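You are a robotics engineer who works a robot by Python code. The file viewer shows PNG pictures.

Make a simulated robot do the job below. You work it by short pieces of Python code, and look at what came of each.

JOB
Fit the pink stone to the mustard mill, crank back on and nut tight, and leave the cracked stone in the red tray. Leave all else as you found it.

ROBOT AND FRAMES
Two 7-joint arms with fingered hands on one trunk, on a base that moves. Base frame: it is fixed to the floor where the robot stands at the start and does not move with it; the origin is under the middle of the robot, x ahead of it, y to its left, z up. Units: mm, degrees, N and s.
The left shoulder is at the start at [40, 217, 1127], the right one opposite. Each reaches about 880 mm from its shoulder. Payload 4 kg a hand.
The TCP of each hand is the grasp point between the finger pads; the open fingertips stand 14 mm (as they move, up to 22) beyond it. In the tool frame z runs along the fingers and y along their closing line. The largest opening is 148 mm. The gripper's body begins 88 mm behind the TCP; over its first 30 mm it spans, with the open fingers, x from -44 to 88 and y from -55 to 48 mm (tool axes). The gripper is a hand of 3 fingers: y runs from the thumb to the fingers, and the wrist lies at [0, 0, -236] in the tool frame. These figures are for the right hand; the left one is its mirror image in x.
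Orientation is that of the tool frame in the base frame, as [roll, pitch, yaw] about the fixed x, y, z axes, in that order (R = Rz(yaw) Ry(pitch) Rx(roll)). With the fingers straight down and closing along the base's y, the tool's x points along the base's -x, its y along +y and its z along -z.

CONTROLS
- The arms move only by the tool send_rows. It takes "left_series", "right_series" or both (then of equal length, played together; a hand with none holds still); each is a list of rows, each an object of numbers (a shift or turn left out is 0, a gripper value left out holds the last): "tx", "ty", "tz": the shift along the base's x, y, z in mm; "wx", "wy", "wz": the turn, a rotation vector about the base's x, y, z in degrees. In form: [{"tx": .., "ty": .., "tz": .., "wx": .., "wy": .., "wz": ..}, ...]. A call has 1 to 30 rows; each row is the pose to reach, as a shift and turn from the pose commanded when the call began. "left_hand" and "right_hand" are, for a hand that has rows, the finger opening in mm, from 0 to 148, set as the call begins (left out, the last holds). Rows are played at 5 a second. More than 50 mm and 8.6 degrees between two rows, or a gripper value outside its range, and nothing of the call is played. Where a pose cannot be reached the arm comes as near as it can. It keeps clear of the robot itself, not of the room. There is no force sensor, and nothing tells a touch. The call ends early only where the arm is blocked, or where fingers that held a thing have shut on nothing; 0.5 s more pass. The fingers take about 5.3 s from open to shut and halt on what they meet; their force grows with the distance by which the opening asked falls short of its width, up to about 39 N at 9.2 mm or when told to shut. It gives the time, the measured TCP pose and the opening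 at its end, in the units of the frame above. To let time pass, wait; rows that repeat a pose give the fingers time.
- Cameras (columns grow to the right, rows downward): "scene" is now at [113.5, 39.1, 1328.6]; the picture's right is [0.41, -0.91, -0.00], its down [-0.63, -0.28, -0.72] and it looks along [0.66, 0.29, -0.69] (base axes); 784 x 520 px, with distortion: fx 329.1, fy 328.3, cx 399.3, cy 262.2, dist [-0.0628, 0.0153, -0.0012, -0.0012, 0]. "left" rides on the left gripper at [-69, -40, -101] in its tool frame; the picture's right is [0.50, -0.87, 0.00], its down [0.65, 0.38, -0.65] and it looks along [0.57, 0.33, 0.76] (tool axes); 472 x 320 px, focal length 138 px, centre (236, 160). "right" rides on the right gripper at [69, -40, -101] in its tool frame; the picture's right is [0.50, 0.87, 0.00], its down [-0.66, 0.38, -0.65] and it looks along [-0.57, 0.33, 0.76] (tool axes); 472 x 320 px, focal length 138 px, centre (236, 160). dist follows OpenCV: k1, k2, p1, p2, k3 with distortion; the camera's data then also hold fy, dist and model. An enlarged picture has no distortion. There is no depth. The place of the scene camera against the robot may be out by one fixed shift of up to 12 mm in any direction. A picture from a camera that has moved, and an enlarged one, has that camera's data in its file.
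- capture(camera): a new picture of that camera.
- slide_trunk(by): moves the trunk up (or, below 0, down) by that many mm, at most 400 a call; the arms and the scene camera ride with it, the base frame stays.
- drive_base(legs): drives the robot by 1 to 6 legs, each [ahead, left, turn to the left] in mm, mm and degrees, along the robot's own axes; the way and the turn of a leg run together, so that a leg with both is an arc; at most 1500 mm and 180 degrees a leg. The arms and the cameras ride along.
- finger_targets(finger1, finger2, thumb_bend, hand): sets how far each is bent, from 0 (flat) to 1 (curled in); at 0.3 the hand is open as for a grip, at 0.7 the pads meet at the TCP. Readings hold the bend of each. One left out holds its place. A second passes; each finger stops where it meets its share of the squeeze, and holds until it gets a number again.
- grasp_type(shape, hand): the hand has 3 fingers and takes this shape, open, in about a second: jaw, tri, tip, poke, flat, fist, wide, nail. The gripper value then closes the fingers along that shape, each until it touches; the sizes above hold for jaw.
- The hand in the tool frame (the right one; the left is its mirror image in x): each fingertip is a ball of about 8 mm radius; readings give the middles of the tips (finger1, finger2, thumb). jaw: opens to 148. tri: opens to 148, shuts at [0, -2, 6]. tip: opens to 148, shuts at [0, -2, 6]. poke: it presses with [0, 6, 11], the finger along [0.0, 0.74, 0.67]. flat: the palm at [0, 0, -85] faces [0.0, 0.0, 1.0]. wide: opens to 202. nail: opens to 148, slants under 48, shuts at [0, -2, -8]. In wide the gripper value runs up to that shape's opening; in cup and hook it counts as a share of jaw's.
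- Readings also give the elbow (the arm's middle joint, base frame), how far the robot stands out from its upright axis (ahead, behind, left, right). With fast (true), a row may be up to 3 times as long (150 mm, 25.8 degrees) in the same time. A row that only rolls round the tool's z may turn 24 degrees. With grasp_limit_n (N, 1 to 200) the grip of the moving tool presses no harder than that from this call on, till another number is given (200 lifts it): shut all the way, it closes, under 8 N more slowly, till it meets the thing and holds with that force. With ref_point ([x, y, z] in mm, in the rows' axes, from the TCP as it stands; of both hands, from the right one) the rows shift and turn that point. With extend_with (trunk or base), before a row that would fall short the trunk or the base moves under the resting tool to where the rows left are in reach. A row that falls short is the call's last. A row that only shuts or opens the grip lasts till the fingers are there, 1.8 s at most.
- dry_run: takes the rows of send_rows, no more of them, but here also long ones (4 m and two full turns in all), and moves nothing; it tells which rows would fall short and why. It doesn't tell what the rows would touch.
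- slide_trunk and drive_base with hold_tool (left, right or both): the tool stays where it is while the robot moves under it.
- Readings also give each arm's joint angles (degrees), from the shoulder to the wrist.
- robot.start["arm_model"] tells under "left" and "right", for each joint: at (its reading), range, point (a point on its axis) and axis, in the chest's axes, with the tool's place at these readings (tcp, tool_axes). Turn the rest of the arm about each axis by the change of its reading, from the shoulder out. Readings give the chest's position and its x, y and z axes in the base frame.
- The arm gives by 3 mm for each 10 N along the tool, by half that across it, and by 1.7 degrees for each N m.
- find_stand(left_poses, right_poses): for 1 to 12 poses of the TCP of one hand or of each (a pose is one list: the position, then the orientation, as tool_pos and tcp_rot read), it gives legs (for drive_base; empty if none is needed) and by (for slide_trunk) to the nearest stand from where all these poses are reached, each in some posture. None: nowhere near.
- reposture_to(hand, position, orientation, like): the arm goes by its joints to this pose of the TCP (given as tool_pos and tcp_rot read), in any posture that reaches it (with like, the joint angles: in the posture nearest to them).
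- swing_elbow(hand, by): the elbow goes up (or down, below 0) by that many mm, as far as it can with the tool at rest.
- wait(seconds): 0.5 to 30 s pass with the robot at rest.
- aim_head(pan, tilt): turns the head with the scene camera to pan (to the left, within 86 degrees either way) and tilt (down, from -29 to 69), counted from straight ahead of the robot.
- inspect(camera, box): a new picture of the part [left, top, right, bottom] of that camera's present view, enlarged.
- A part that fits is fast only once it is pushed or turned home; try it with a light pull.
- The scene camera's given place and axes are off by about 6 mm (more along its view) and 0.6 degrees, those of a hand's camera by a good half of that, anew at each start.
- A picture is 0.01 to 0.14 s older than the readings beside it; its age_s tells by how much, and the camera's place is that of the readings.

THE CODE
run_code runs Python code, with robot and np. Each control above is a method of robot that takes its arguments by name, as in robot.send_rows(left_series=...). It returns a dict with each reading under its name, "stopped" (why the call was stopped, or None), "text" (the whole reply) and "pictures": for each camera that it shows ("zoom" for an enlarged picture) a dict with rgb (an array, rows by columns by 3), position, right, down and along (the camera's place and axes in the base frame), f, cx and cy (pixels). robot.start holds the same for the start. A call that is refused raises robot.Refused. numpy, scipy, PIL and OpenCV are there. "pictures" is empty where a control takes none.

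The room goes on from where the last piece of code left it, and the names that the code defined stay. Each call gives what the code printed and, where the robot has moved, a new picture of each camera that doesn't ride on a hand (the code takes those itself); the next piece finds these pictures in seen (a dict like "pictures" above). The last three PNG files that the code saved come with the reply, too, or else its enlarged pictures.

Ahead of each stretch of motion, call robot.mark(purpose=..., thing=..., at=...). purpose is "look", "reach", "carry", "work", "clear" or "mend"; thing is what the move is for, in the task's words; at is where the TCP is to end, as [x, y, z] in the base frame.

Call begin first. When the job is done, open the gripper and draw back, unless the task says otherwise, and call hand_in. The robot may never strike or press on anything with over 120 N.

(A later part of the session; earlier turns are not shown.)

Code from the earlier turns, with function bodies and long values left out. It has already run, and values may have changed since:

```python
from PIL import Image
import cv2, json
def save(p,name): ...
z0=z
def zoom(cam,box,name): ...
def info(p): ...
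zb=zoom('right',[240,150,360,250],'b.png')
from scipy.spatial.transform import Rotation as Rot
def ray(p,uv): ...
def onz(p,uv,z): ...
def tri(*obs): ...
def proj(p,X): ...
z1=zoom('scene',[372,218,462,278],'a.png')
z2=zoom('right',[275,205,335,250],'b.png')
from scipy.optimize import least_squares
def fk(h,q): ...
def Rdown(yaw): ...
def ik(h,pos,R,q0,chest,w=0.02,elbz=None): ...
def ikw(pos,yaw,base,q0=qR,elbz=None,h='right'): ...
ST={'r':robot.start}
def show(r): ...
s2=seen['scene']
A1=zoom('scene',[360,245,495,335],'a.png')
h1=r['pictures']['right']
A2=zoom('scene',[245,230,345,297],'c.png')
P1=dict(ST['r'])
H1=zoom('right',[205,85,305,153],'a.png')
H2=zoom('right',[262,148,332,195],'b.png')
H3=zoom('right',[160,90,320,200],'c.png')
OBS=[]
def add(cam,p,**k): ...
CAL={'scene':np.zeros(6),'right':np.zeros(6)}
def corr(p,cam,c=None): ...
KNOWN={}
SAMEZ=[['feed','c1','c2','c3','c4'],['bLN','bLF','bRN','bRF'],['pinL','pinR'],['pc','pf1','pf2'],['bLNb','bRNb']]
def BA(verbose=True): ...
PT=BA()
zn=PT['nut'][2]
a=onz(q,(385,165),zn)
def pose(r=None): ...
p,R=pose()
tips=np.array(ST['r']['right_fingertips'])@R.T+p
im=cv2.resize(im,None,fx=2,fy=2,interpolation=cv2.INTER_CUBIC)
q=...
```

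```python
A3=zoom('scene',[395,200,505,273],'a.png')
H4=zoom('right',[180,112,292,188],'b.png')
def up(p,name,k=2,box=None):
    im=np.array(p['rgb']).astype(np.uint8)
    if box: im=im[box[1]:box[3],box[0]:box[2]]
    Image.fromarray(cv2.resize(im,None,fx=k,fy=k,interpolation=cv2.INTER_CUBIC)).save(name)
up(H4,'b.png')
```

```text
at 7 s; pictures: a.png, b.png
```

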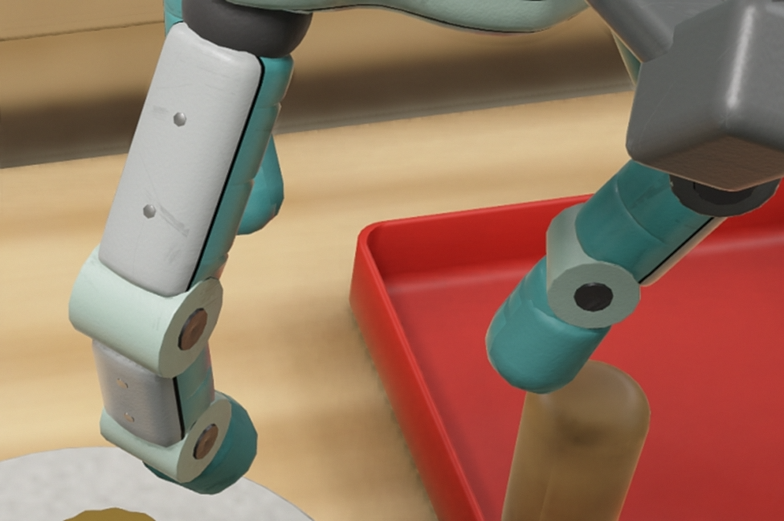

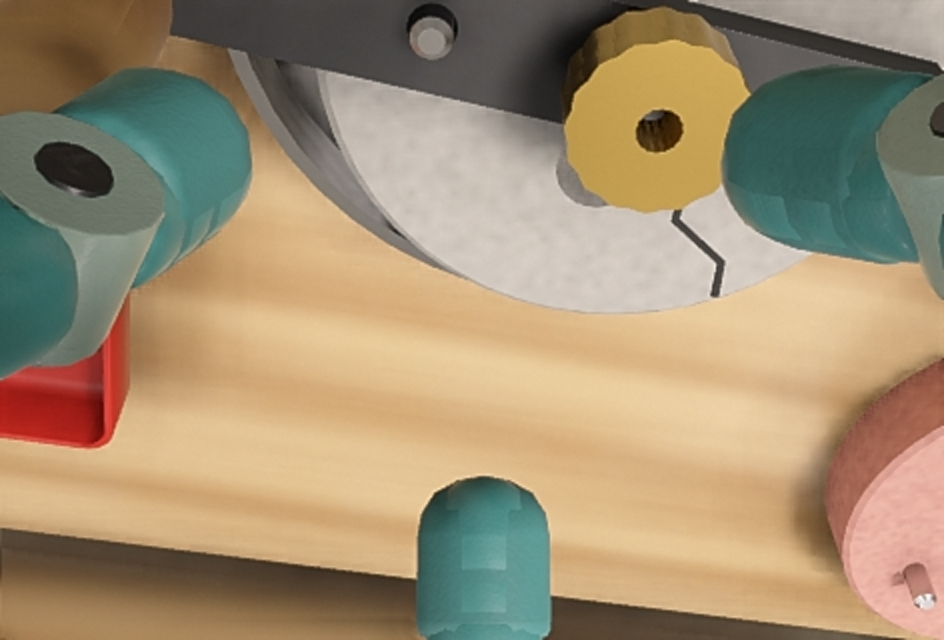

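```python
add('scene',A3,dT=(594,297),dF=(205,441),dFm=(193,328))
add('right',H4,dT=(36.75,84.25)); add('right',H3,dF=(396.2,101.8)); add('right',h1,dFm=(331,147))
p1,R1=pose(P1)
def extra1(P):
    t=lambda n:R1.T@(P[n]-p1)
    n1=np.array([0.5,-0.866,0]);u1=np.array([0.866,0.5,0])
    a,b,c=t('dT'),t('dF'),t('dFm')
    return [(a[0]-10)/.6,(b@n1-10)/.6,(c@n1-10.7)/.6,(a[2]-b[2])/.5,(-a[1]-b@u1)/.6]
EXTRA=[extra1]
def BA(verbose=True,only=None):
    names=sorted({o[0] for o in OBS if o[0] not in KNOWN})
    X0=[tri(*[(o[2],o[3]) for o in OBS if o[0]==n])[0] for n in names]
    def unpack(x):
        P={n:x[12+3*i:15+3*i] for i,n in enumerate(names)};P.update(KNOWN);return {'scene':x[:6],'right':x[6:12]},P
    def f(x):
        C,P=unpack(x);e=[]
        for n,cam,p,uv in OBS:
            q=corr(p,cam,C[cam]); d=np.linalg.norm(P[n]-q['position'])
            e.append((proj(q,P[n])[0]-uv)/p['f']*d/(0.3+d*0.001))
        e.append(x[:6]/[5,5,8,.6,.6,.6]);e.append(x[6:12]/[2,2,3,.3,.3,.3])
        for g in SAMEZ:
            z=np.array([P[n][2] for n in g]);e.append((z-z.mean())/0.3)
        for g in EXTRA:e.append(g(P))
        return np.concatenate(e)
    s=least_squares(f,np.concatenate([np.zeros(12)]+X0),loss='soft_l1')
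    C,P=unpack(s.x);CAL.update(C)
    sd=np.sqrt(np.diag(np.linalg.inv(s.jac.T@s.jac)))
    if verbose:
        print(C,sd[:12])
        for i,n in enumerate(names):
            if only is None or n in only: print(n,P[n],sd[12+3*i:15+3*i],[round(float(np.linalg.norm(s.fun[2*j:2*j+2])),1) for j,o in enumerate(OBS) if o[0]==n])
    return P
PT=BA(); print(extra1(PT))
```

```text
{'scene': array([-2.1 , -1.88, -6.31,  0.2 ,  0.21, -0.13]), 'right': array([-2.17, -1.15, -1.36, -0.01, -0.01, -0.2 ])} [1.57 2.53 3.18 0.24 0.17 0.18 1.45 1.84 2.24 0.21 0.23 0.13]
bLF [592.82 265.67 918.82] [1.56 1.49 3.08] [0.4, 0.3]
bLN [566.91 265.91 918.82] [1.58 1.43 3.07] [0.7, 0.4]
bLNb [565.47 265.35 911.05] [1.83 1.49 3.49] [0.3, 0.2]
bRF [593.16  96.6  918.83] [1.45 1.31 3.07] [0.3, 0.2]
bRN [566.94  95.41 918.73] [1.1  1.22 3.05] [1.4, 0.5, 0.5, 1.3]
bRNb [565.34  95.59 911.08] [1.58 1.27 3.48] [0.3, 0.3]
c1 [552.61 183.84 910.88] [1.15 1.21 3.13] [0.3, 0.5, 0.2, 0.2]
c2 [538.68 186.06 910.87] [1.19 1.21 3.13] [0.6, 0.5, 0.7, 1.9]
c3 [620.55 241.59 910.89] [1.21 1.32 3.15] [0.1, 0.1]
c4 [613.49 228.43 910.9 ] [1.41 1.37 3.15] [2.0, 1.1]
dF [ 525.96  203.59 1039.76] [1.13 1.22 2.93] [0.5, 1.2]
dFm [ 520.18  209.18 1072.39] [1.04 1.15 2.79] [0.5, 0.3]
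dT [ 549.18  129.45 1039.97] [1.28 1.25 3.  ] [0.9, 0.9]
feed [552.45 207.6  910.87] [1.18 1.23 3.14] [0.2, 0.5, 0.2]
nut [579.32 207.85 941.08] [1.15 1.23 3.2 ] [0.1, 0.3, 0.2, 0.1]
pc [735.14 414.75 851.29] [1.91 2.5  4.39] [0.1, 0.1]
pf1 [716.04 397.11 851.29] [1.82 2.39 4.39] [0.2, 0.2]
pf2 [753.66 432.46 851.26] [1.97 2.67 4.39] [0.3, 0.4, 0.9]
pinL [579.11 249.84 926.27] [1.49 1.4  3.17] [0.0, 0.0]
pinR [579.19 165.53 926.27] [1.11 1.21 3.14] [0.6, 0.7, 0.6, 0.2]
ppF [763.43 383.97 866.38] [1.95 2.33 4.25] [0.6, 0.4, 0.9]
[np.float64(-3.1042530918412967), np.float64(1.2970968136132832), np.float64(0.5505202590163835), np.float64(-0.7919706185241147), np.float64(-7.700157389473231)]
at 7 s; pictures: none, as the robot has not moved
```

```python
OBS[:]=[o for o in OBS if o[0] not in('dT',)]
def extra1(P):
    t=lambda n:R1.T@(P[n]-p1)
    n1=np.array([0.5,-0.866,0]); return [(t('dF')@n1-10)/.8,(t('dFm')@n1-10.7)/.8]
EXTRA[:]=[extra1]
def wrap(a): return (a+180)%360-180
def path_rows(wps,step=30,astep=8,ease=True):
    """wps: list of (dx,dy,dz,dyaw) from the present command; rounded corners, eased ends"""
    W=np.vstack([np.zeros(4),np.array(wps,float)])
    sc=np.array([step,step,step,astep],float)
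    # dense polyline with rounded corners
    pts=[W[0]]
    for i in range(1,len(W)-1):
        a,b,c=W[i-1],W[i],W[i+1]
        la,lc=np.linalg.norm((b-a)[:3])+1e-6,np.linalg.norm((c-b)[:3])+1e-6
        a2=b+(a-b)*min(0.45,25/la);c2=b+(c-b)*min(0.45,25/lc)
        for t in np.linspace(0,1,9):pts.append((1-t)**2*a2+2*t*(1-t)*b+t*t*c2)
    pts.append(W[-1]);pts=np.array(pts)
    d=np.diff(pts,axis=0)/sc; ds=np.maximum(np.linalg.norm(d[:,:3],axis=1),abs(d[:,3]));S=np.r_[0,np.cumsum(ds)]
    n=max(1,int(np.ceil(S[-1]+(1.3 if ease and S[-1]>0.5 else 0))))
    v=np.ones(n)
    if ease and n>=3: v[0]=0.5;v[-1]=0.4;v[-2]=min(v[-2],0.8)
    s=np.cumsum(v)/v.sum()*S[-1]
    out=np.stack([np.interp(s,S,pts[:,k]) for k in range(4)],1)
    return [dict(tx=float(a),ty=float(b),tz=float(c),wz=float(e)) for a,b,c,e in out]
def go(wps,step=30,astep=8,**kw):
    """absolute xyz + relative yaw waypoints, from the measured pose"""
    p,_=pose()
    rows=path_rows([list(np.array(w[:3])-p)+[w[3] if len(w)>3 else 0] for w in wps],step,astep)
    r=robot.send_rows(right_series=rows,**kw);show(r);return r
robot.mark(purpose='reach',thing='nut',at=[579,208,940])
r=go([[579,208,985,0],[579,208,940,0]],step=25,right_hand=52)
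P2=dict(r)
H5=zoom('right',[186,105,286,173],'a.png'); up(H5,'a.png')
A5=zoom('scene',[360,235,495,325],'b.png')
h5=robot.capture(camera='right')['pictures']['right'];up(h5,'c.png')
```

```text
t 8.4 stop None pos [579.2, 208.1, 937.7] rot [179.9, -0.1, 164.0] gap 52.7 tips [[29.0, 17.6, 6.7], [-28.6, 16.7, 6.1], [-0.6, -33.9, 6.0]] bend [0.56, 0.56, 0.56] q [89.9, 39.1, -79.5, 124.7, -126.3, 122.1, 161.8] elb [582.5, -69.6, 1133.5]
at 8 s; pictures: scene, a.png, b.png, c.png
```

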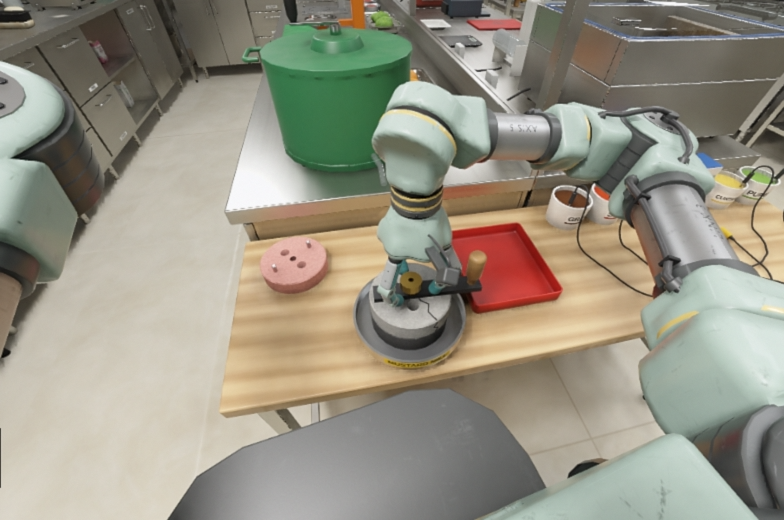

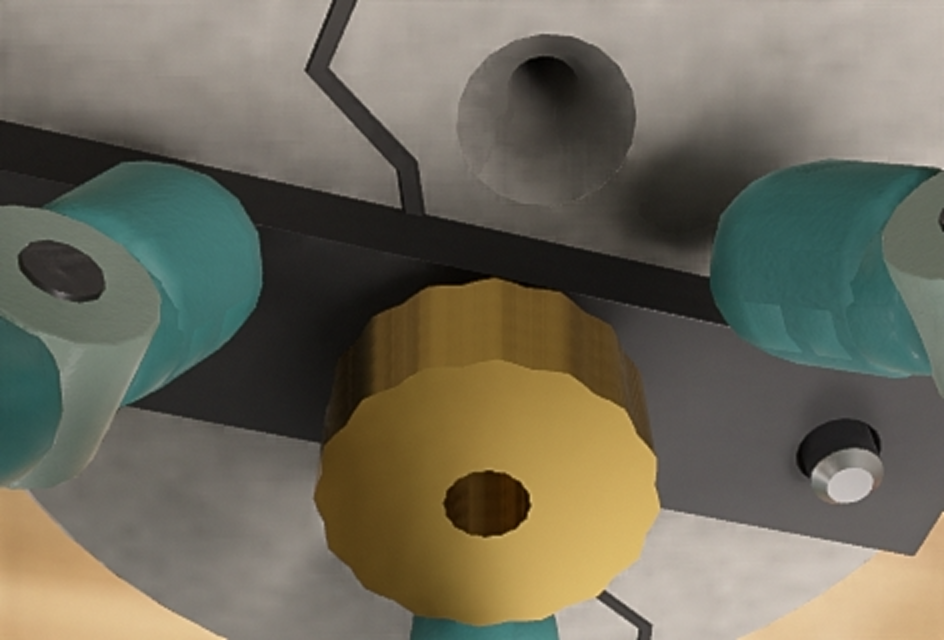

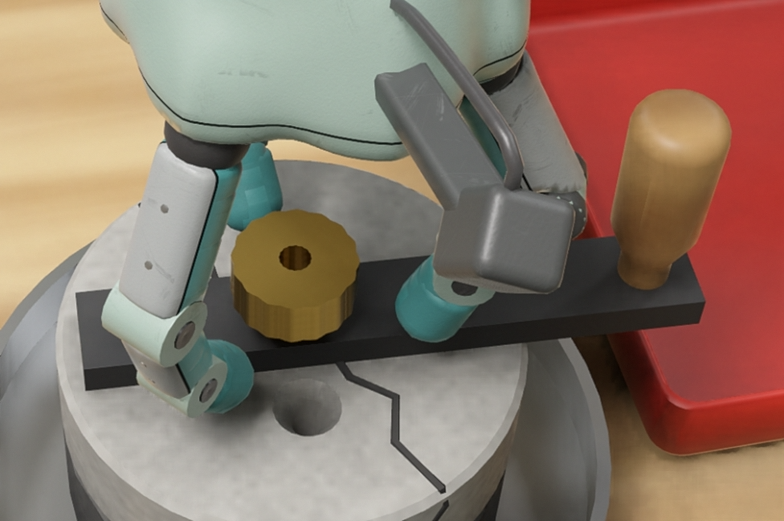

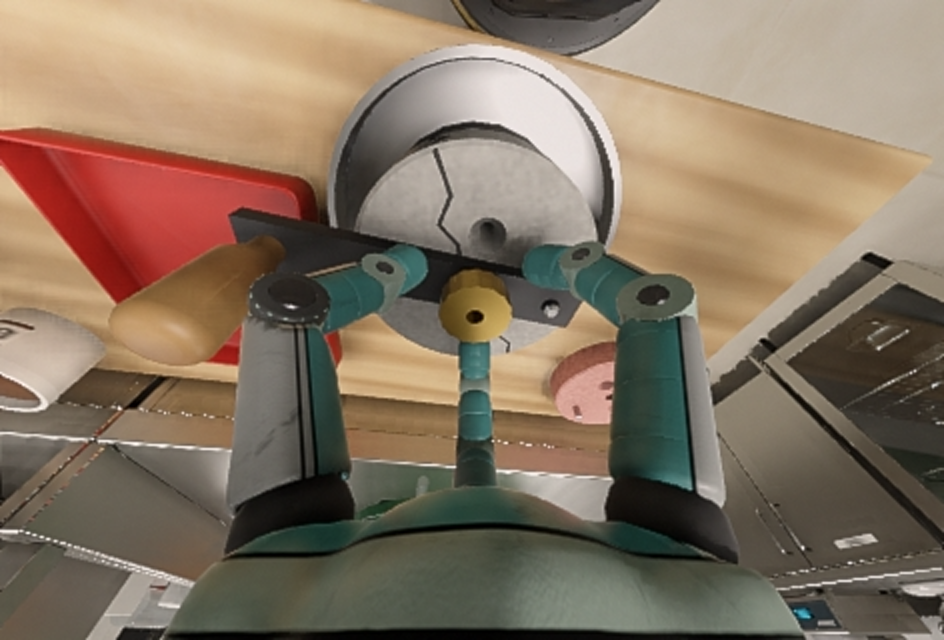

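```python
def h(u,v,k=2): return ((u+0.5)/k-0.5,(v+0.5)/k-0.5)
add('right',H5,nut=h(487.5,504),pinL=h(850,484),feed=h(546,121),c1=h(317,69),c4=h(646,626),bLF=h(914,555))
add('right',h5,bRN=h(229,216),c2=h(450,194))
PT=BA(only=['nut','pinL','pinR','feed','bLF','bRN','c1','c2','c4','pc'])
p,R=pose();print(R.T@(PT['nut']-p))
print(r['text'])
```

```text
{'scene': array([-4.11, -1.35, -6.84,  0.27,  0.31, -0.19]), 'right': array([ 1.65, -0.94, -1.26, -0.11, -0.55, -0.31])} [1.52 2.4  2.92 0.19 0.16 0.16 1.34 1.76 2.17 0.12 0.19 0.14]
bLF [592.   266.45 919.59] [1.17 1.31 2.79] [0.3, 0.5, 0.3]
bRN [566.96  96.1  919.57] [1.04 1.16 2.77] [1.5, 0.4, 2.9, 1.3, 1.5]
c1 [552.84 184.78 910.81] [1.09 1.18 2.8 ] [0.3, 0.4, 1.7, 0.4, 1.0]
c2 [538.64 187.01 910.84] [1.12 1.18 2.79] [0.6, 0.5, 1.7, 2.2, 1.9]
c4 [614.44 230.91 910.92] [1.29 1.53 2.81] [3.9, 1.1, 21.9]
feed [552.65 208.63 910.86] [1.11 1.21 2.8 ] [0.3, 0.5, 1.2, 1.2]
nut [579.68 209.05 940.64] [1.18 1.2  2.83] [0.2, 0.6, 1.7, 0.3, 0.7]
pc [737.62 416.23 849.12] [1.85 2.16 3.48] [0.2, 0.1]
pinL [579.11 250.64 925.87] [1.19 1.29 2.83] [0.5, 0.6, 0.6]
pinR [579.59 166.99 925.9 ] [1.1  1.2  2.81] [0.1, 0.6, 0.3, 0.1]
[-0.19  1.06 -2.94]
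time: 8.4
left_tool_pos: [454.3, 775.2, 1071.9]
left_tcp_rot: [179.9, -0.1, -168.1]
left_finger_gap: 147.9
left_shape: jaw
left_bend: [0.3, 0.3, 0.3]
left_fingertips: [[-70.8, 41.1, 6.4], [71.1, 40.7, 5.6], [0.5, -82.4, 6.6]]
left_joint angles: [103.4, -12.8, 71.3, 105.0, 20.0, 136.1, 121.7]
left_elbow: [508.6, 516.6, 1222.1]
right_tool_pos: [579.2, 208.1, 937.7]
right_tcp_rot: [179.9, -0.1, 164.0]
right_finger_gap: 52.7
right_shape: jaw
right_bend: [0.56, 0.56, 0.56]
right_fingertips: [[29.0, 17.6, 6.7], [-28.6, 16.7, 6.1], [-0.6, -33.9, 6.0]]
right_joint angles: [89.9, 39.1, -79.5, 124.7, -126.3, 122.1, 161.8]
right_elbow: [582.5, -69.6, 1133.5]
right joints allow a turn about the tool's z of: [40.0, -340.0]
trunk travel left (down, up): [-297.0, 209.0]
robot x, y, heading: [160.7, 273.5, 12.0]
stands out: [486.0, 276.0, 488.0, 492.0]
chest position: [165.1, 276.6, 1125.5]
chest axes: [[0.9785, 0.2063, -0.0045], [-0.2063, 0.9785, 0.0003], [0.0045, 0.0007, 1.0]]
head pan, tilt: [-19.9, 47.9]
at 8 s; pictures: none, as the robot has not moved
```

```python
OBS[:]=[o for o in OBS if o[0]!='c4']; SAMEZ[0]=['feed','c1','c2','c3']
add('right',H5,c3=h(646,626))
PT=BA(only=['nut','pinL','pinR','feed','c3','pc'])
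robot.mark(purpose='reach',thing='nut',at=[579.5,209,940])
r=robot.send_rows(right_series=[dict(tx=0.3,ty=0.7,tz=2.5)]*5,right_hand=0);show(r)
robot.mark(purpose='work',thing='nut',at=[579.5,209,940])
r=robot.send_rows(right_series=[dict(wz=a) for a in (4,11,20)]);show(r)
A6=zoom('scene',[330,260,500,373],'a.png')
H6=zoom('right',[186,105,286,173],'b.png'); up(H6,'b.png'); P3=dict(r)
```

```text
{'scene': array([-4.49, -1.89, -6.05,  0.2 ,  0.4 , -0.19]), 'right': array([ 1.91, -0.75, -1.02, -0.09, -0.78, -0.45])} [1.51 2.39 2.83 0.18 0.16 0.16 1.36 1.7  2.1  0.11 0.17 0.13]
c3 [621.55 242.16 909.89] [1.17 1.27 2.69] [0.3, 0.8, 0.5]
feed [553.34 208.27 909.91] [1.09 1.22 2.69] [0.1, 0.4, 0.9, 0.8]
nut [580.46 208.87 939.81] [1.18 1.22 2.73] [0.2, 0.9, 1.2, 0.6, 0.3]
pc [738.79 415.68 847.52] [1.81 2.15 3.34] [0.2, 0.1]
pinL [579.56 250.38 925.39] [1.17 1.3  2.72] [0.4, 0.4, 0.4]
pinR [580.12 166.42 925.37] [1.09 1.22 2.7 ] [0.3, 0.6, 0.4, 0.1]
t 9.9 stop None pos [578.3, 209.8, 942.6] rot [180.0, -0.1, 164.0] gap 29.7 tips [[17.4, 9.5, 6.0], [-23.1, 12.6, 6.0], [0.4, -20.9, 4.8]] bend [0.63, 0.6, 0.62] q [90.3, 39.0, -79.2, 124.7, -126.0, 122.4, 161.8] elb [582.5, -67.1, 1132.2]
t 11.1 stop None pos [575.6, 207.9, 941.1] rot [-179.9, -0.2, -176.7] gap 29.9 tips [[11.3, 11.6, 2.7], [-25.9, 8.8, 5.4], [0.4, -19.0, 4.6]] bend [0.67, 0.6, 0.63] q [92.2, 39.2, -82.1, 125.0, -123.8, 119.4, 144.4] elb [582.7, -67.3, 1142.2]
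at 11 s; pictures: scene, a.png, b.png
```

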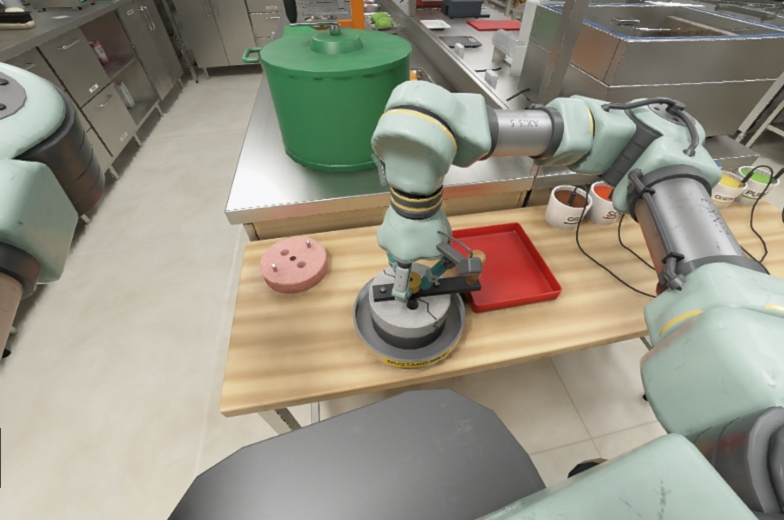

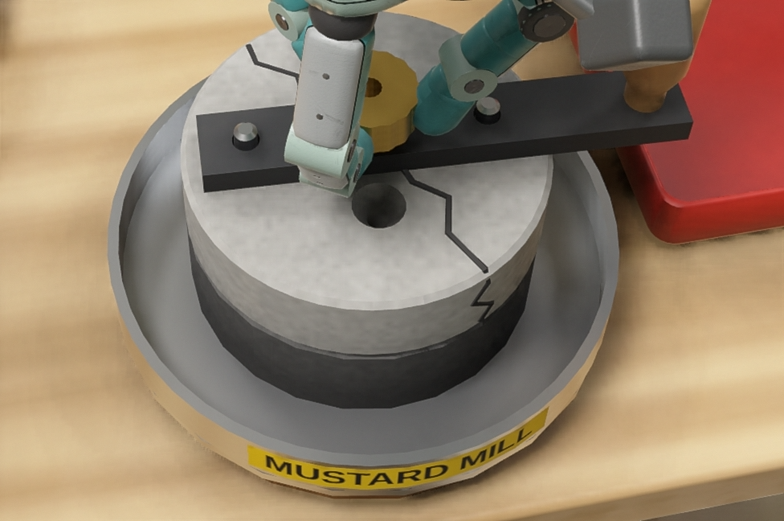

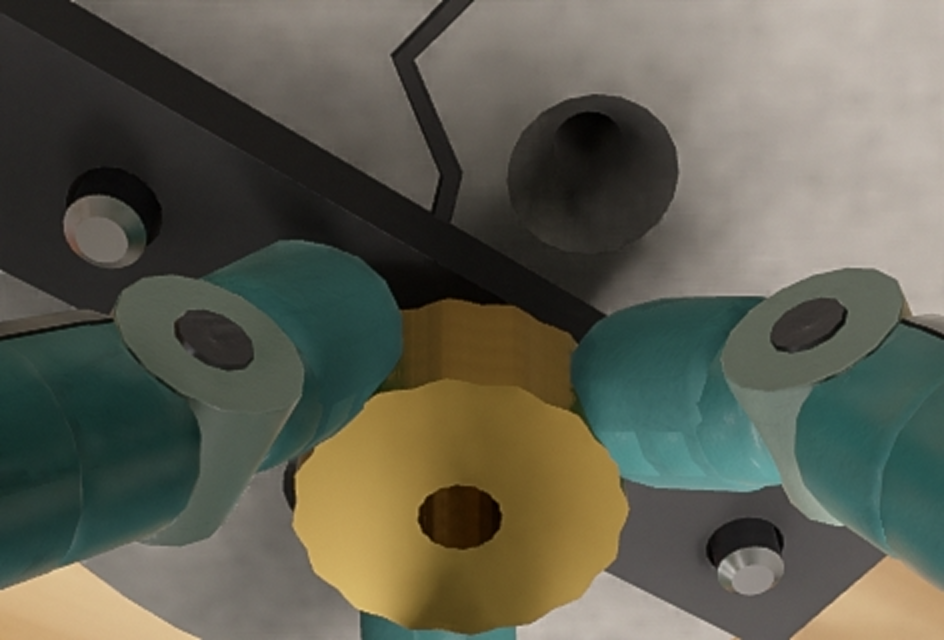

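```python
def flutes(p,c,vs,z=940):
    q=corr(p,'right');C=onz(q,h(*c),z);V=np.array([onz(q,h(*v),z)-C for v in vs]);a=np.degrees(np.arctan2(V[:,1],V[:,0]));print(C,np.hypot(V[:,0],V[:,1]),a,a%22.5)
flutes(H5,(487.5,504),[(497,360),(434,367),(559,371),(379,393),(314,496),(660,515),(658,458),(477,626)])
flutes(H6,(459.5,517),[(447,379),(505,385),(389,391),(629,507),(294,527),(471,635)])
q=corr(A6,'scene')
for n,uv in (('pinL',(245,128)),('pinR',(487,104)),('feed',(378.5,205)),('bLN',(203,177)),('bRN',(693,121))):print(n,onz(q,uv,PT[n][2]),PT[n])
print(r['text'])
a=np.array(s2['rgb']).astype(float);b=np.array(seen['scene']['rgb']).astype(float)
d=np.hstack([a[260:380,340:490],b[260:380,340:490]]);Image.fromarray(cv2.resize(d.astype(np.uint8),None,fx=4,fy=4,interpolation=cv2.INTER_CUBIC)).save('a.png')
def shift(a,b,box):
    ga=cv2.cvtColor(np.array(a['rgb']).astype(np.uint8),cv2.COLOR_RGB2GRAY).astype(np.float32);gb=cv2.cvtColor(np.array(b['rgb']).astype(np.uint8),cv2.COLOR_RGB2GRAY).astype(np.float32)
    W=np.array([[1,0,box[0]],[0,1,box[1]]],np.float32)
    cc,W=cv2.findTransformECC(ga[box[1]:box[3],box[0]:box[2]],gb,W,cv2.MOTION_TRANSLATION,(3,100,1e-6),None,1)
    return W[:,2]-box[:2],round(cc,3)
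print('label shift px',shift(s2,seen['scene'],[380,352,455,372]))
```

```text
[580.35 208.71 940.  ] [17.12 17.04 17.19 16.77 17.2  17.27 17.4  17.29] [-168.64 -149.14  171.95 -128.95  -79.03   99.65  123.86   10.48] [11.36  8.36 14.45  6.05 10.97  9.65 11.36 10.48]
[581.32 209.76 940.  ] [17.29 17.2  17.15 17.49 17.39 17.5 ] [-143.46 -161.99 -124.22  128.15  -51.75   36.84] [14.04 18.01 10.78 15.65 15.75 14.34]
pinL [580.32 250.4  925.39] [579.56 250.38 925.39]
pinR [579.39 166.7  925.37] [580.12 166.42 925.37]
feed [553.57 208.42 909.91] [553.34 208.27 909.91]
bLN [566.35 266.24 919.33] [566.67 266.34 919.33]
bRN [567.    95.85 919.32] [567.42  95.52 919.32]
time: 11.1
left_tool_pos: [453.8, 774.9, 1072.0]
left_tcp_rot: [179.9, -0.1, -168.1]
left_finger_gap: 147.9
left_shape: jaw
left_bend: [0.3, 0.3, 0.3]
left_fingertips: [[-70.8, 41.1, 6.4], [71.1, 40.7, 5.6], [0.5, -82.4, 6.6]]
left_joint angles: [103.3, -12.8, 71.3, 104.8, 20.0, 136.2, 121.8]
left_elbow: [509.6, 513.7, 1217.1]
right_tool_pos: [575.6, 207.9, 941.1]
right_tcp_rot: [-179.9, -0.2, -176.7]
right_finger_gap: 29.9
right_shape: jaw
right_bend: [0.67, 0.6, 0.63]
right_fingertips: [[11.3, 11.6, 2.7], [-25.9, 8.8, 5.4], [0.4, -19.0, 4.6]]
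right_joint angles: [92.2, 39.2, -82.1, 125.0, -123.8, 119.4, 144.4]
right_elbow: [582.7, -67.3, 1142.2]
right joints allow a turn about the tool's z of: [60.0, -320.0]
trunk travel left (down, up): [-297.0, 209.0]
robot x, y, heading: [160.5, 273.5, 12.0]
stands out: [485.0, 276.0, 488.0, 491.0]
chest position: [163.2, 275.8, 1126.5]
chest axes: [[0.9785, 0.2061, -0.003], [-0.2061, 0.9785, 0.0003], [0.003, 0.0003, 1.0]]
head pan, tilt: [-19.9, 47.9]
label shift px (array([-0.44, -0.61]), 0.982)
at 11 s; pictures: a.png
```

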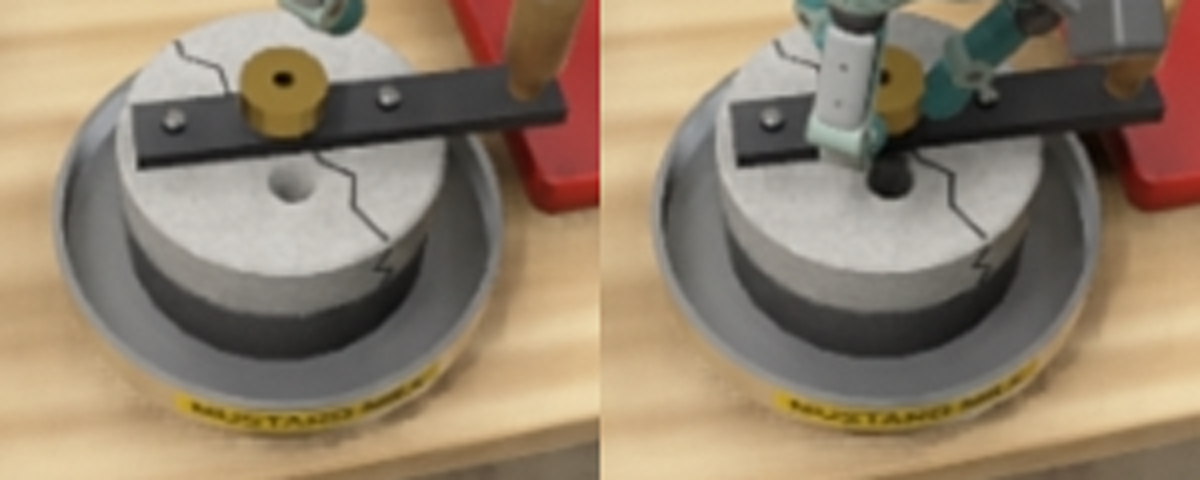

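```python
def circ(r=None):
    r=r or ST['r'];T=np.array(r['right_fingertips'],float);A=np.c_[2*T[:,:2],np.ones(3)];s=np.linalg.solve(A,(T[:,:2]**2).sum(1))
    p,R=pose(r);return s[:2],round(float(np.sqrt(s[2]+s[0]**2+s[1]**2)),1),p+R@np.array([s[0],s[1],T[:,2].mean()])
r=robot.send_rows(right_series=[dict(wz=a) for a in (6,16,28,40,52,60)]);show(r);print(circ())
H7=zoom('right',[186,105,286,173],'b.png'); up(H7,'b.png'); P4=dict(r)
A7=zoom('scene',[330,260,500,373],'a.png')
```

```text
t 12.9 stop None pos [584.0, 200.3, 939.5] rot [-179.8, -0.3, -116.9] gap 0.0 tips [[8.6, -13.3, -1.5], [15.7, 4.6, -8.4], [0.8, -13.8, 6.5]] bend [0.74, 0.81, 0.68] q [98.9, 39.9, -90.1, 124.3, -117.9, 111.3, 86.9] elb [579.4, -73.9, 1174.1]
(array([ 3.9 , -1.08]), 13.1, array([583.2 , 196.34, 940.66]))
at 13 s; pictures: scene, b.png, a.png
```

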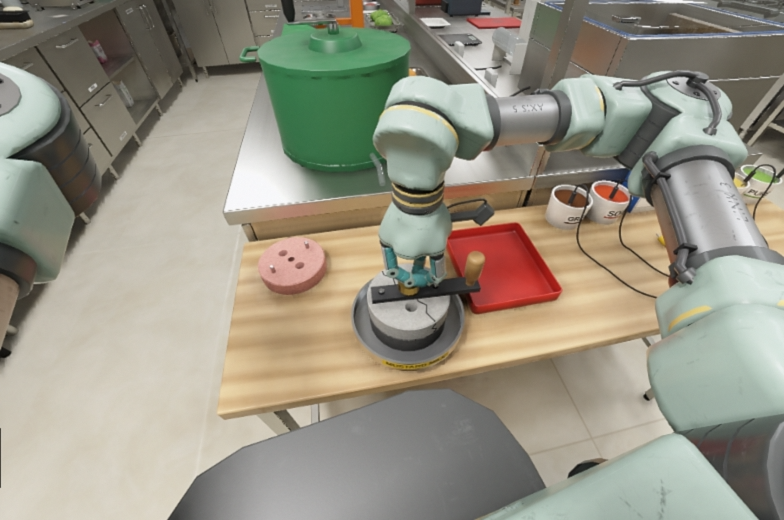

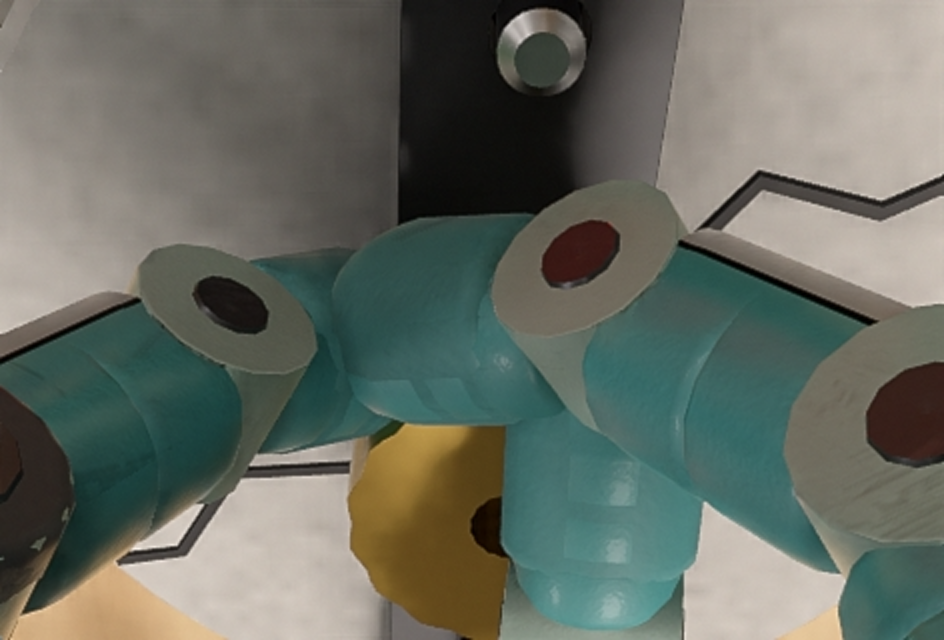

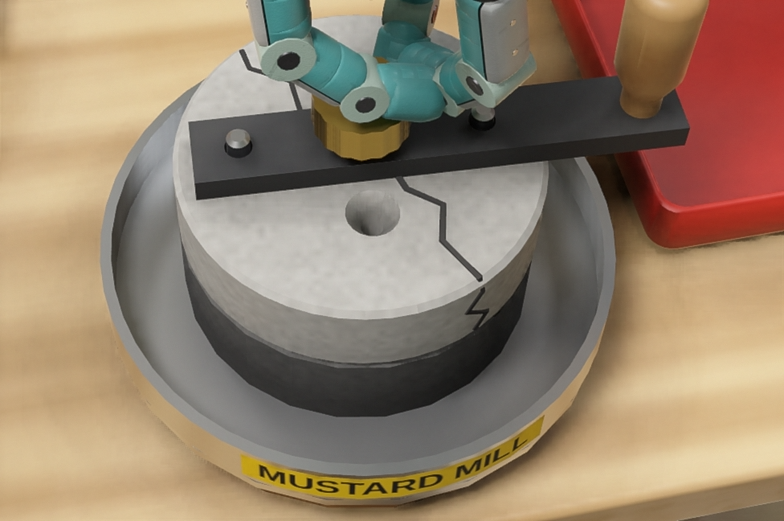

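```python
robot.mark(purpose='mend',thing='nut',at=[579.5,209,958])
r=robot.send_rows(right_series=[dict(tz=z) for z in (8,15,18,18,18,18,18,18)],right_hand=52);show(r);print(circ())
H8=zoom('right',[186,85,286,153],'b.png'); up(H8,'b.png'); P5=dict(r)
A8=zoom('scene',[365,255,455,315],'a.png')
```

```text
t 14.6 stop None pos [579.8, 208.6, 959.3] rot [179.9, -0.1, -116.1] gap 53.7 tips [[30.3, 17.0, 5.1], [-29.5, 16.9, 6.2], [0.2, -33.7, 5.7]] bend [0.56, 0.56, 0.55] q [100.7, 39.5, -88.8, 123.7, -115.7, 112.4, 85.7] elb [576.9, -70.7, 1181.3]
(array([0.43, 0.45]), 34.2, array([579.19, 208.41, 953.63]))
at 15 s; pictures: scene, b.png, a.png
```

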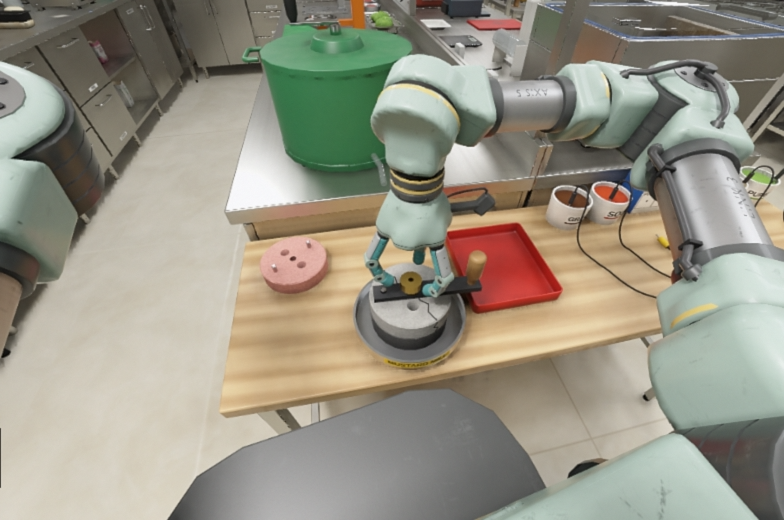

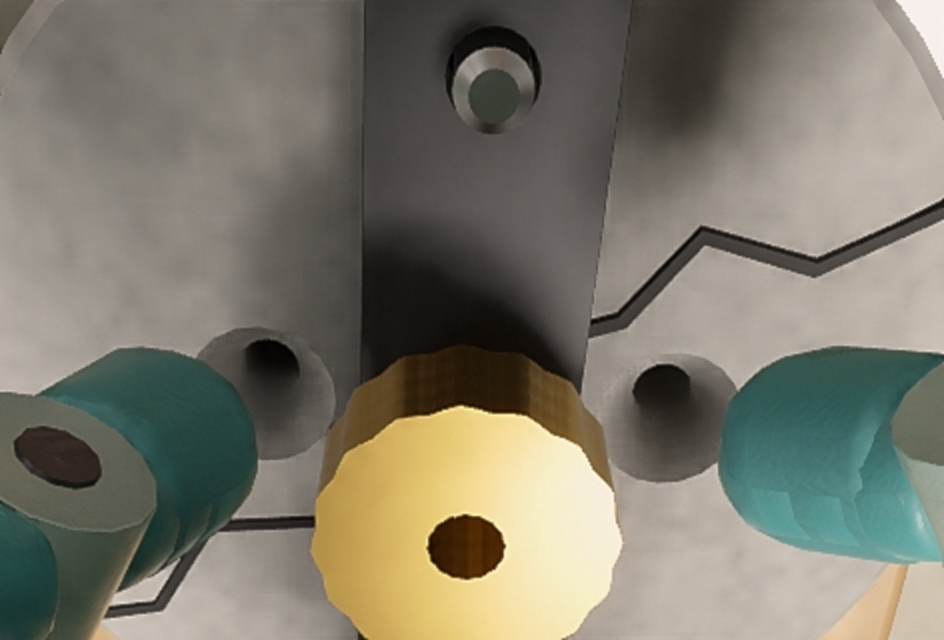

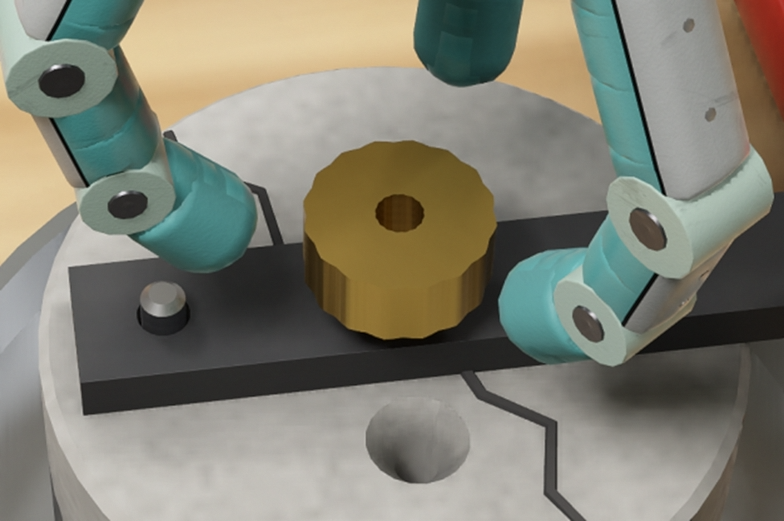

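```python
add('right',H8,nut=h(466,546),pinR=h(493,96),feed=h(262,394))
add('right',H6,nut=h(459.5,517),pinR=h(102,240),pinL=h(751,578),feed=h(593,174),c1=h(402,57))
PT=BA(only=['nut','pinL','pinR','feed','c3','pc','bLN'])
def rect(p,cam,c,z,half=25,res=0.1):
    q=corr(p,cam);n=int(2*half/res);g=(np.arange(n)-n/2+0.5)*res
    Y,X=np.meshgrid(c[1]-g,c[0]-g)
    uv=proj(q,np.c_[X.ravel(),Y.ravel(),np.full(X.size,z)]).reshape(n,n,2).astype(np.float32)
    return cv2.remap(np.array(p['rgb']).astype(np.uint8),uv[...,0],uv[...,1],cv2.INTER_CUBIC)
N=PT['nut']
ims=[rect(p,c,N,N[2],22) for p,c in ((z1,'scene'),(A1,'scene'),(H5,'right'),(H6,'right'),(A8,'scene'),(H8,'right'))]
Image.fromarray(np.vstack([np.hstack(ims[:3]),np.hstack(ims[3:])])).save('a.png')
```

```text
{'scene': array([-4.15, -2.35, -4.25,  0.29,  0.44, -0.06]), 'right': array([ 0.75, -0.48, -0.42, -0.27, -0.65, -0.42])} [1.36 1.89 2.58 0.17 0.14 0.14 0.61 1.55 1.87 0.12 0.14 0.12]
bLN [567.92 265.66 920.01] [1.16 0.83 2.53] [0.6, 0.3]
c3 [622.35 241.49 910.65] [0.84 0.61 2.55] [0.5, 1.2, 0.9]
feed [554.75 207.74 910.57] [0.58 0.52 2.55] [0.4, 0.2, 1.1, 1.9, 115.1, 1.2]
nut [580.69 208.24 941.48] [0.51 0.45 2.54] [0.2, 0.8, 1.0, 1.3, 1.4, 1.0, 1.7]
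pc [738.04 413.56 850.79] [1.52 1.51 3.24] [0.3, 0.2]
pinL [580.41 249.66 926.65] [0.74 0.64 2.55] [0.3, 0.2, 1.7, 1.4]
pinR [580.88 165.95 926.6 ] [0.49 0.41 2.52] [0.4, 0.9, 0.5, 0.3, 1.2, 1.7]
at 15 s; pictures: a.png
```

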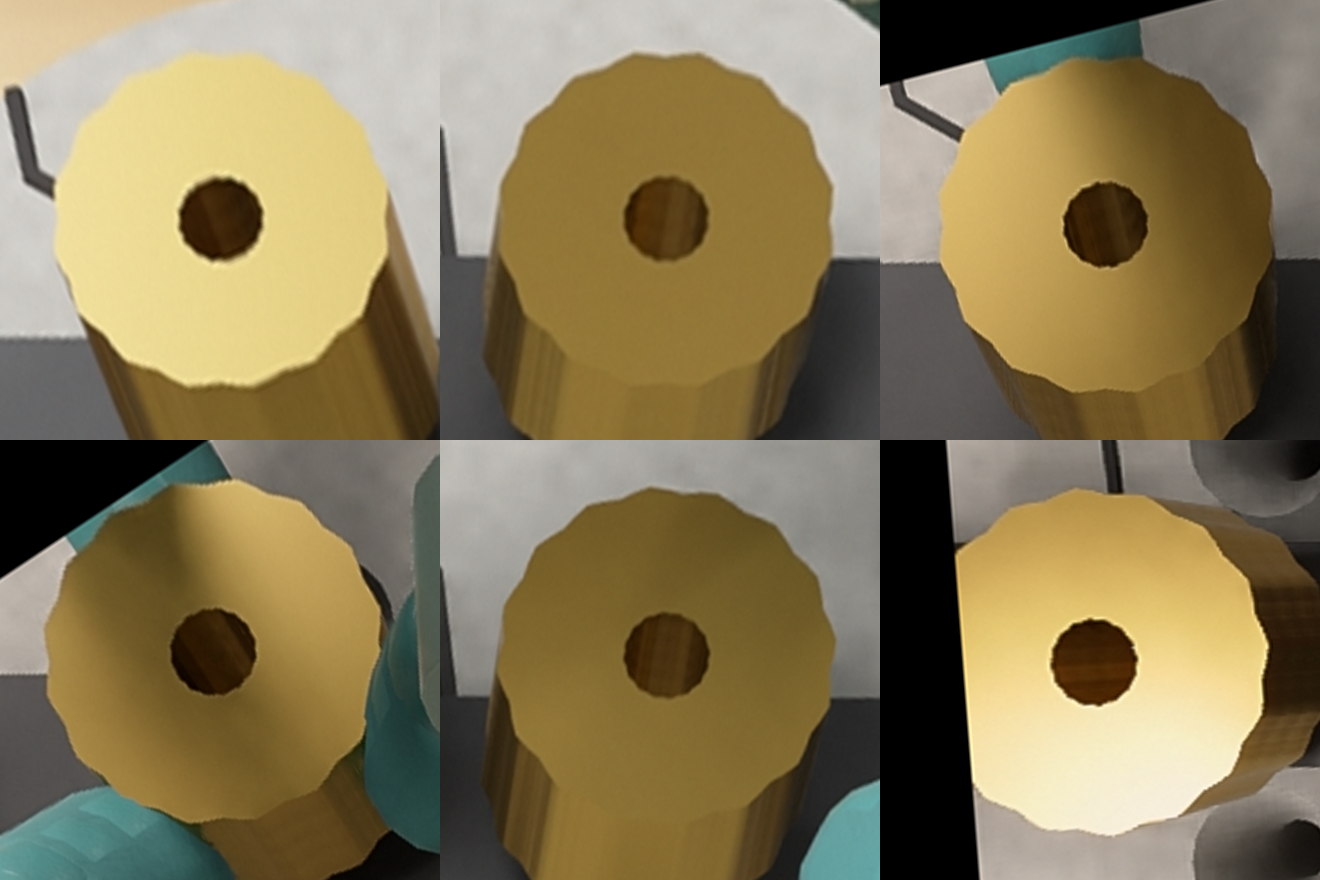

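```python
OBS[:]=[o for o in OBS if not(o[0]=='feed' and o[2] is H8)]
add('right',H8,feed=h(668,416))
PT=BA(only=['nut','pinL','pinR','feed','bLN'])
robot.mark(purpose='mend',thing='nut',at=[580.5,208.3,936])
rows=[dict(tx=0.7*s,ty=-0.3*s,tz=-23*s*s*(3-2*s),wz=-80*s) for s in np.arange(1,11)/10]
r=robot.send_rows(right_series=rows,right_hand=44);show(r)
H9=zoom('right',[186,105,286,173],'b.png'); up(H9,'b.png'); P6=dict(r)
A9=zoom('scene',[365,255,455,315],'a.png')
```

```text
{'scene': array([-4.14, -2.27, -4.6 ,  0.27,  0.43, -0.09]), 'right': array([ 0.86, -0.56, -0.68, -0.24, -0.68, -0.43])} [1.35 1.9  2.58 0.16 0.14 0.14 0.57 1.57 1.89 0.12 0.14 0.12]
bLN [567.65 265.64 919.97] [1.15 0.8  2.57] [0.6, 0.4]
feed [554.36 207.71 910.55] [0.47 0.42 2.56] [0.3, 0.2, 0.9, 1.6, 1.1, 1.3]
nut [580.63 208.25 941.25] [0.48 0.42 2.57] [0.2, 0.9, 0.9, 1.2, 1.2, 0.8, 1.8]
pinL [580.28 249.7  926.47] [0.73 0.61 2.58] [0.3, 0.2, 1.6, 1.5]
pinR [580.79 165.85 926.42] [0.46 0.39 2.56] [0.5, 0.9, 0.3, 0.4, 1.5, 1.7]
t 17.2 stop None pos [578.8, 212.8, 952.8] rot [179.3, 1.1, 163.8] gap 44.7 tips [[26.6, 14.7, 6.8], [-17.7, 9.8, 1.6], [-0.2, -30.2, 6.4]] bend [0.58, 0.65, 0.58] q [90.9, 38.6, -78.3, 124.2, -126.6, 123.4, 161.2] elb [584.1, -66.5, 1138.1]
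at 17 s; pictures: scene, b.png, a.png
```

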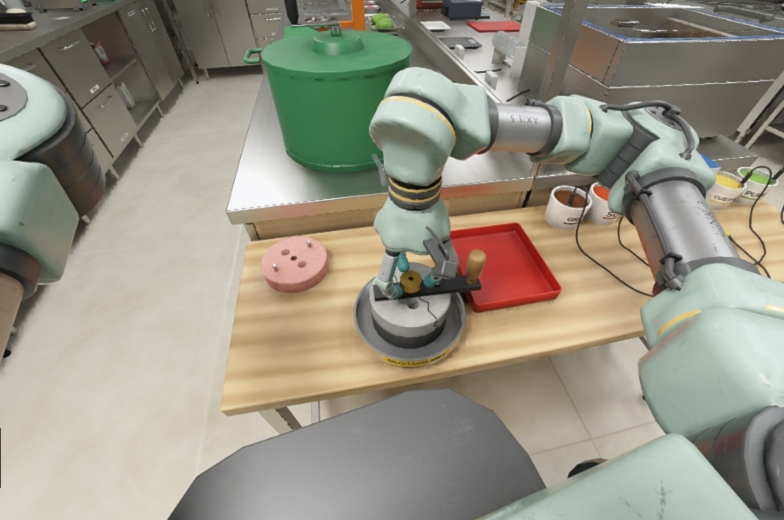

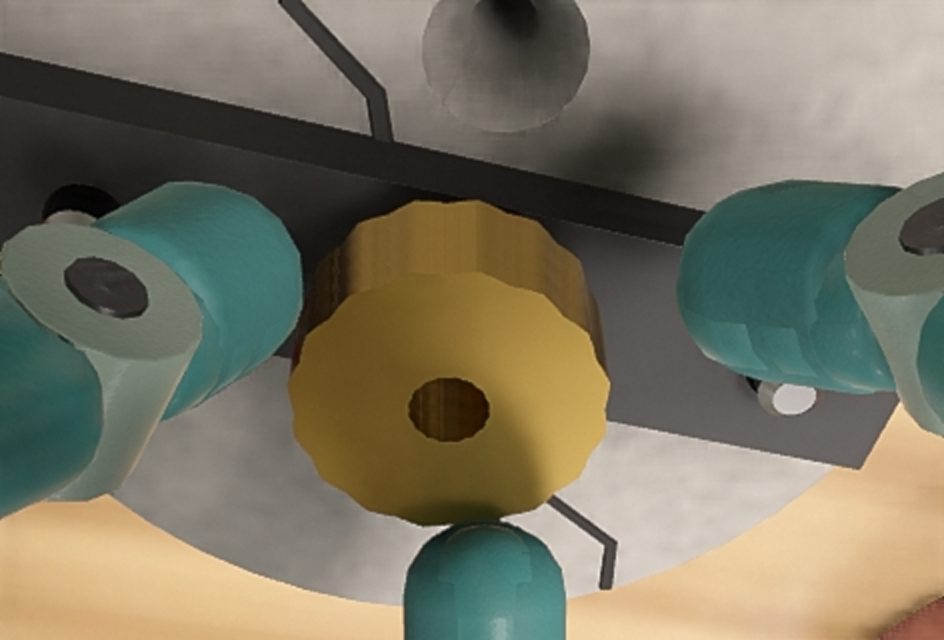

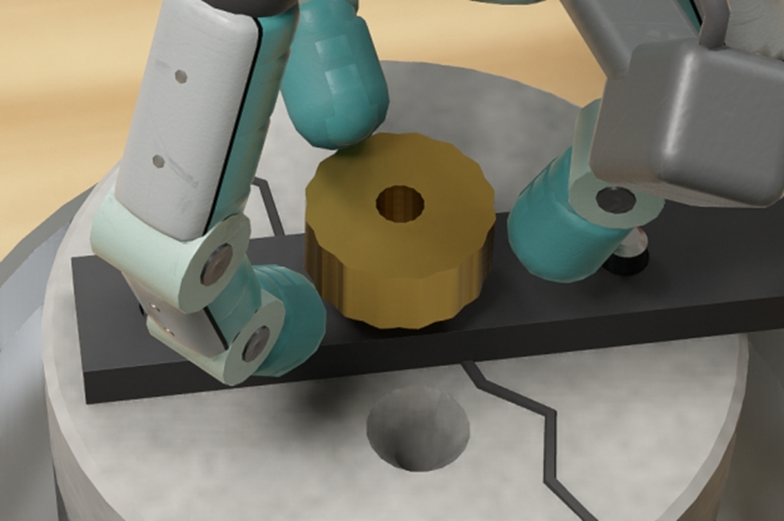

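```python
r=robot.send_rows(right_series=[dict(tz=z) for z in (12,22,22,22)],right_hand=58);show(r)
H10=zoom('right',[186,105,286,173],'b.png'); up(H10,'b.png'); P7=dict(r)
```

```text
t 18.5 stop None pos [580.5, 209.7, 958.8] rot [-179.9, -0.2, 163.9] gap 58.3 tips [[32.4, 17.5, 5.7], [-33.0, 19.5, 5.9], [-0.2, -36.4, 6.0]] bend [0.54, 0.54, 0.54] q [92.3, 38.7, -78.8, 123.7, -124.5, 123.6, 160.9] elb [581.6, -65.0, 1146.6]
at 18 s; pictures: scene, b.png
```

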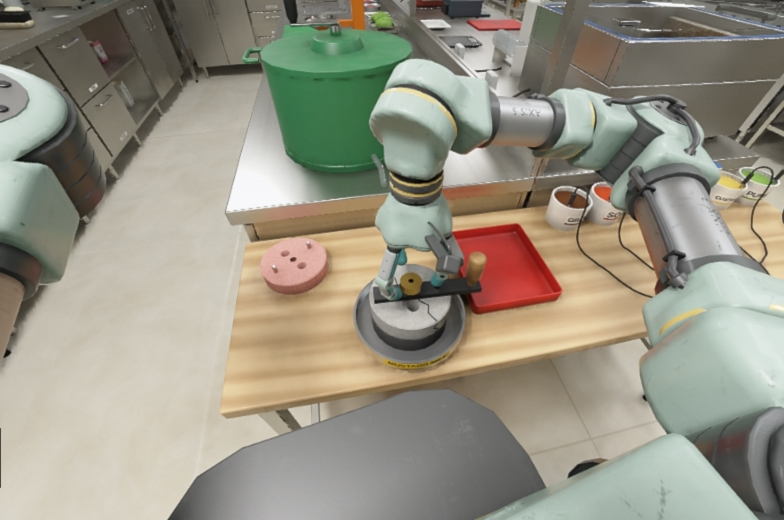

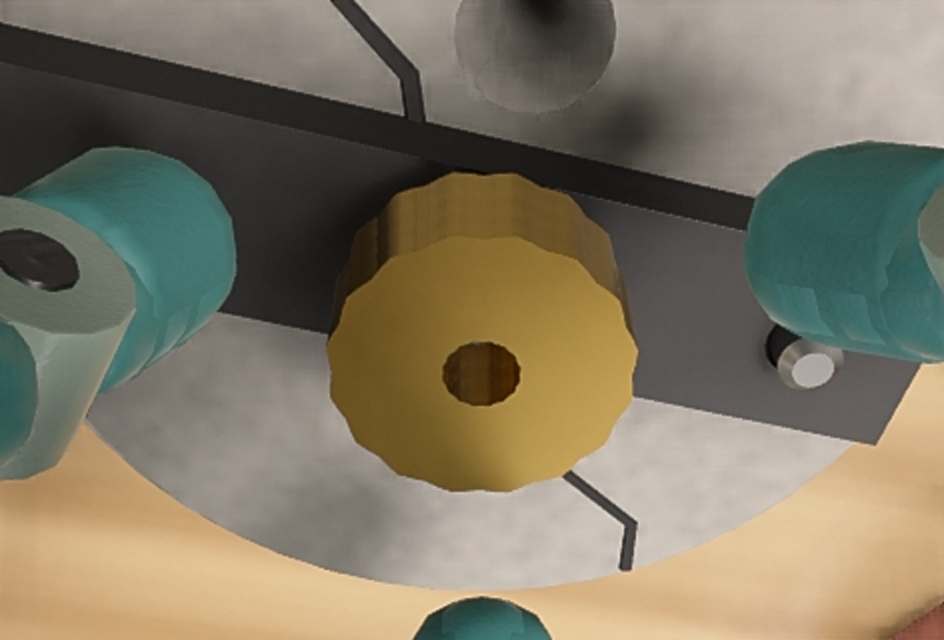

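```python
robot.mark(purpose='mend',thing='nut',at=[581.2,208.7,939])
r=robot.send_rows(right_series=[dict(tx=0.7*s,ty=-0.5*s,tz=-19*s) for s in (0.3,0.7,0.93,1)]);show(r)
if abs(r['right_tool_pos'][2]-939)<3:
    r=robot.send_rows(right_series=[dict(tz=0)],right_hand=24);show(r);print(circ())
H11=zoom('right',[186,105,286,173],'b.png'); up(H11,'b.png'); P8=dict(r)
A11=zoom('scene',[365,255,455,315],'a.png')
```

```text
t 19.6 stop None pos [582.4, 209.1, 940.7] rot [180.0, -0.1, 164.0] gap 58.1 tips [[32.4, 17.5, 5.7], [-32.8, 18.1, 5.4], [-0.2, -36.4, 6.0]] bend [0.54, 0.54, 0.54] q [90.1, 39.1, -79.7, 124.1, -126.3, 122.0, 161.4] elb [584.6, -68.2, 1135.1]
t 22.0 stop None pos [580.8, 208.7, 938.4] rot [180.0, -0.2, 164.0] gap 29.7 tips [[17.8, 10.3, 5.0], [-18.6, 10.5, 5.4], [0.0, -19.7, 5.4]] bend [0.63, 0.63, 0.62] q [90.0, 39.0, -79.7, 124.2, -126.4, 122.0, 161.6] elb [583.5, -69.1, 1134.3]
(array([-0.45,  0.85]), 20.6, array([581.45, 209.4 , 933.13]))
at 22 s; pictures: scene, b.png, a.png
```

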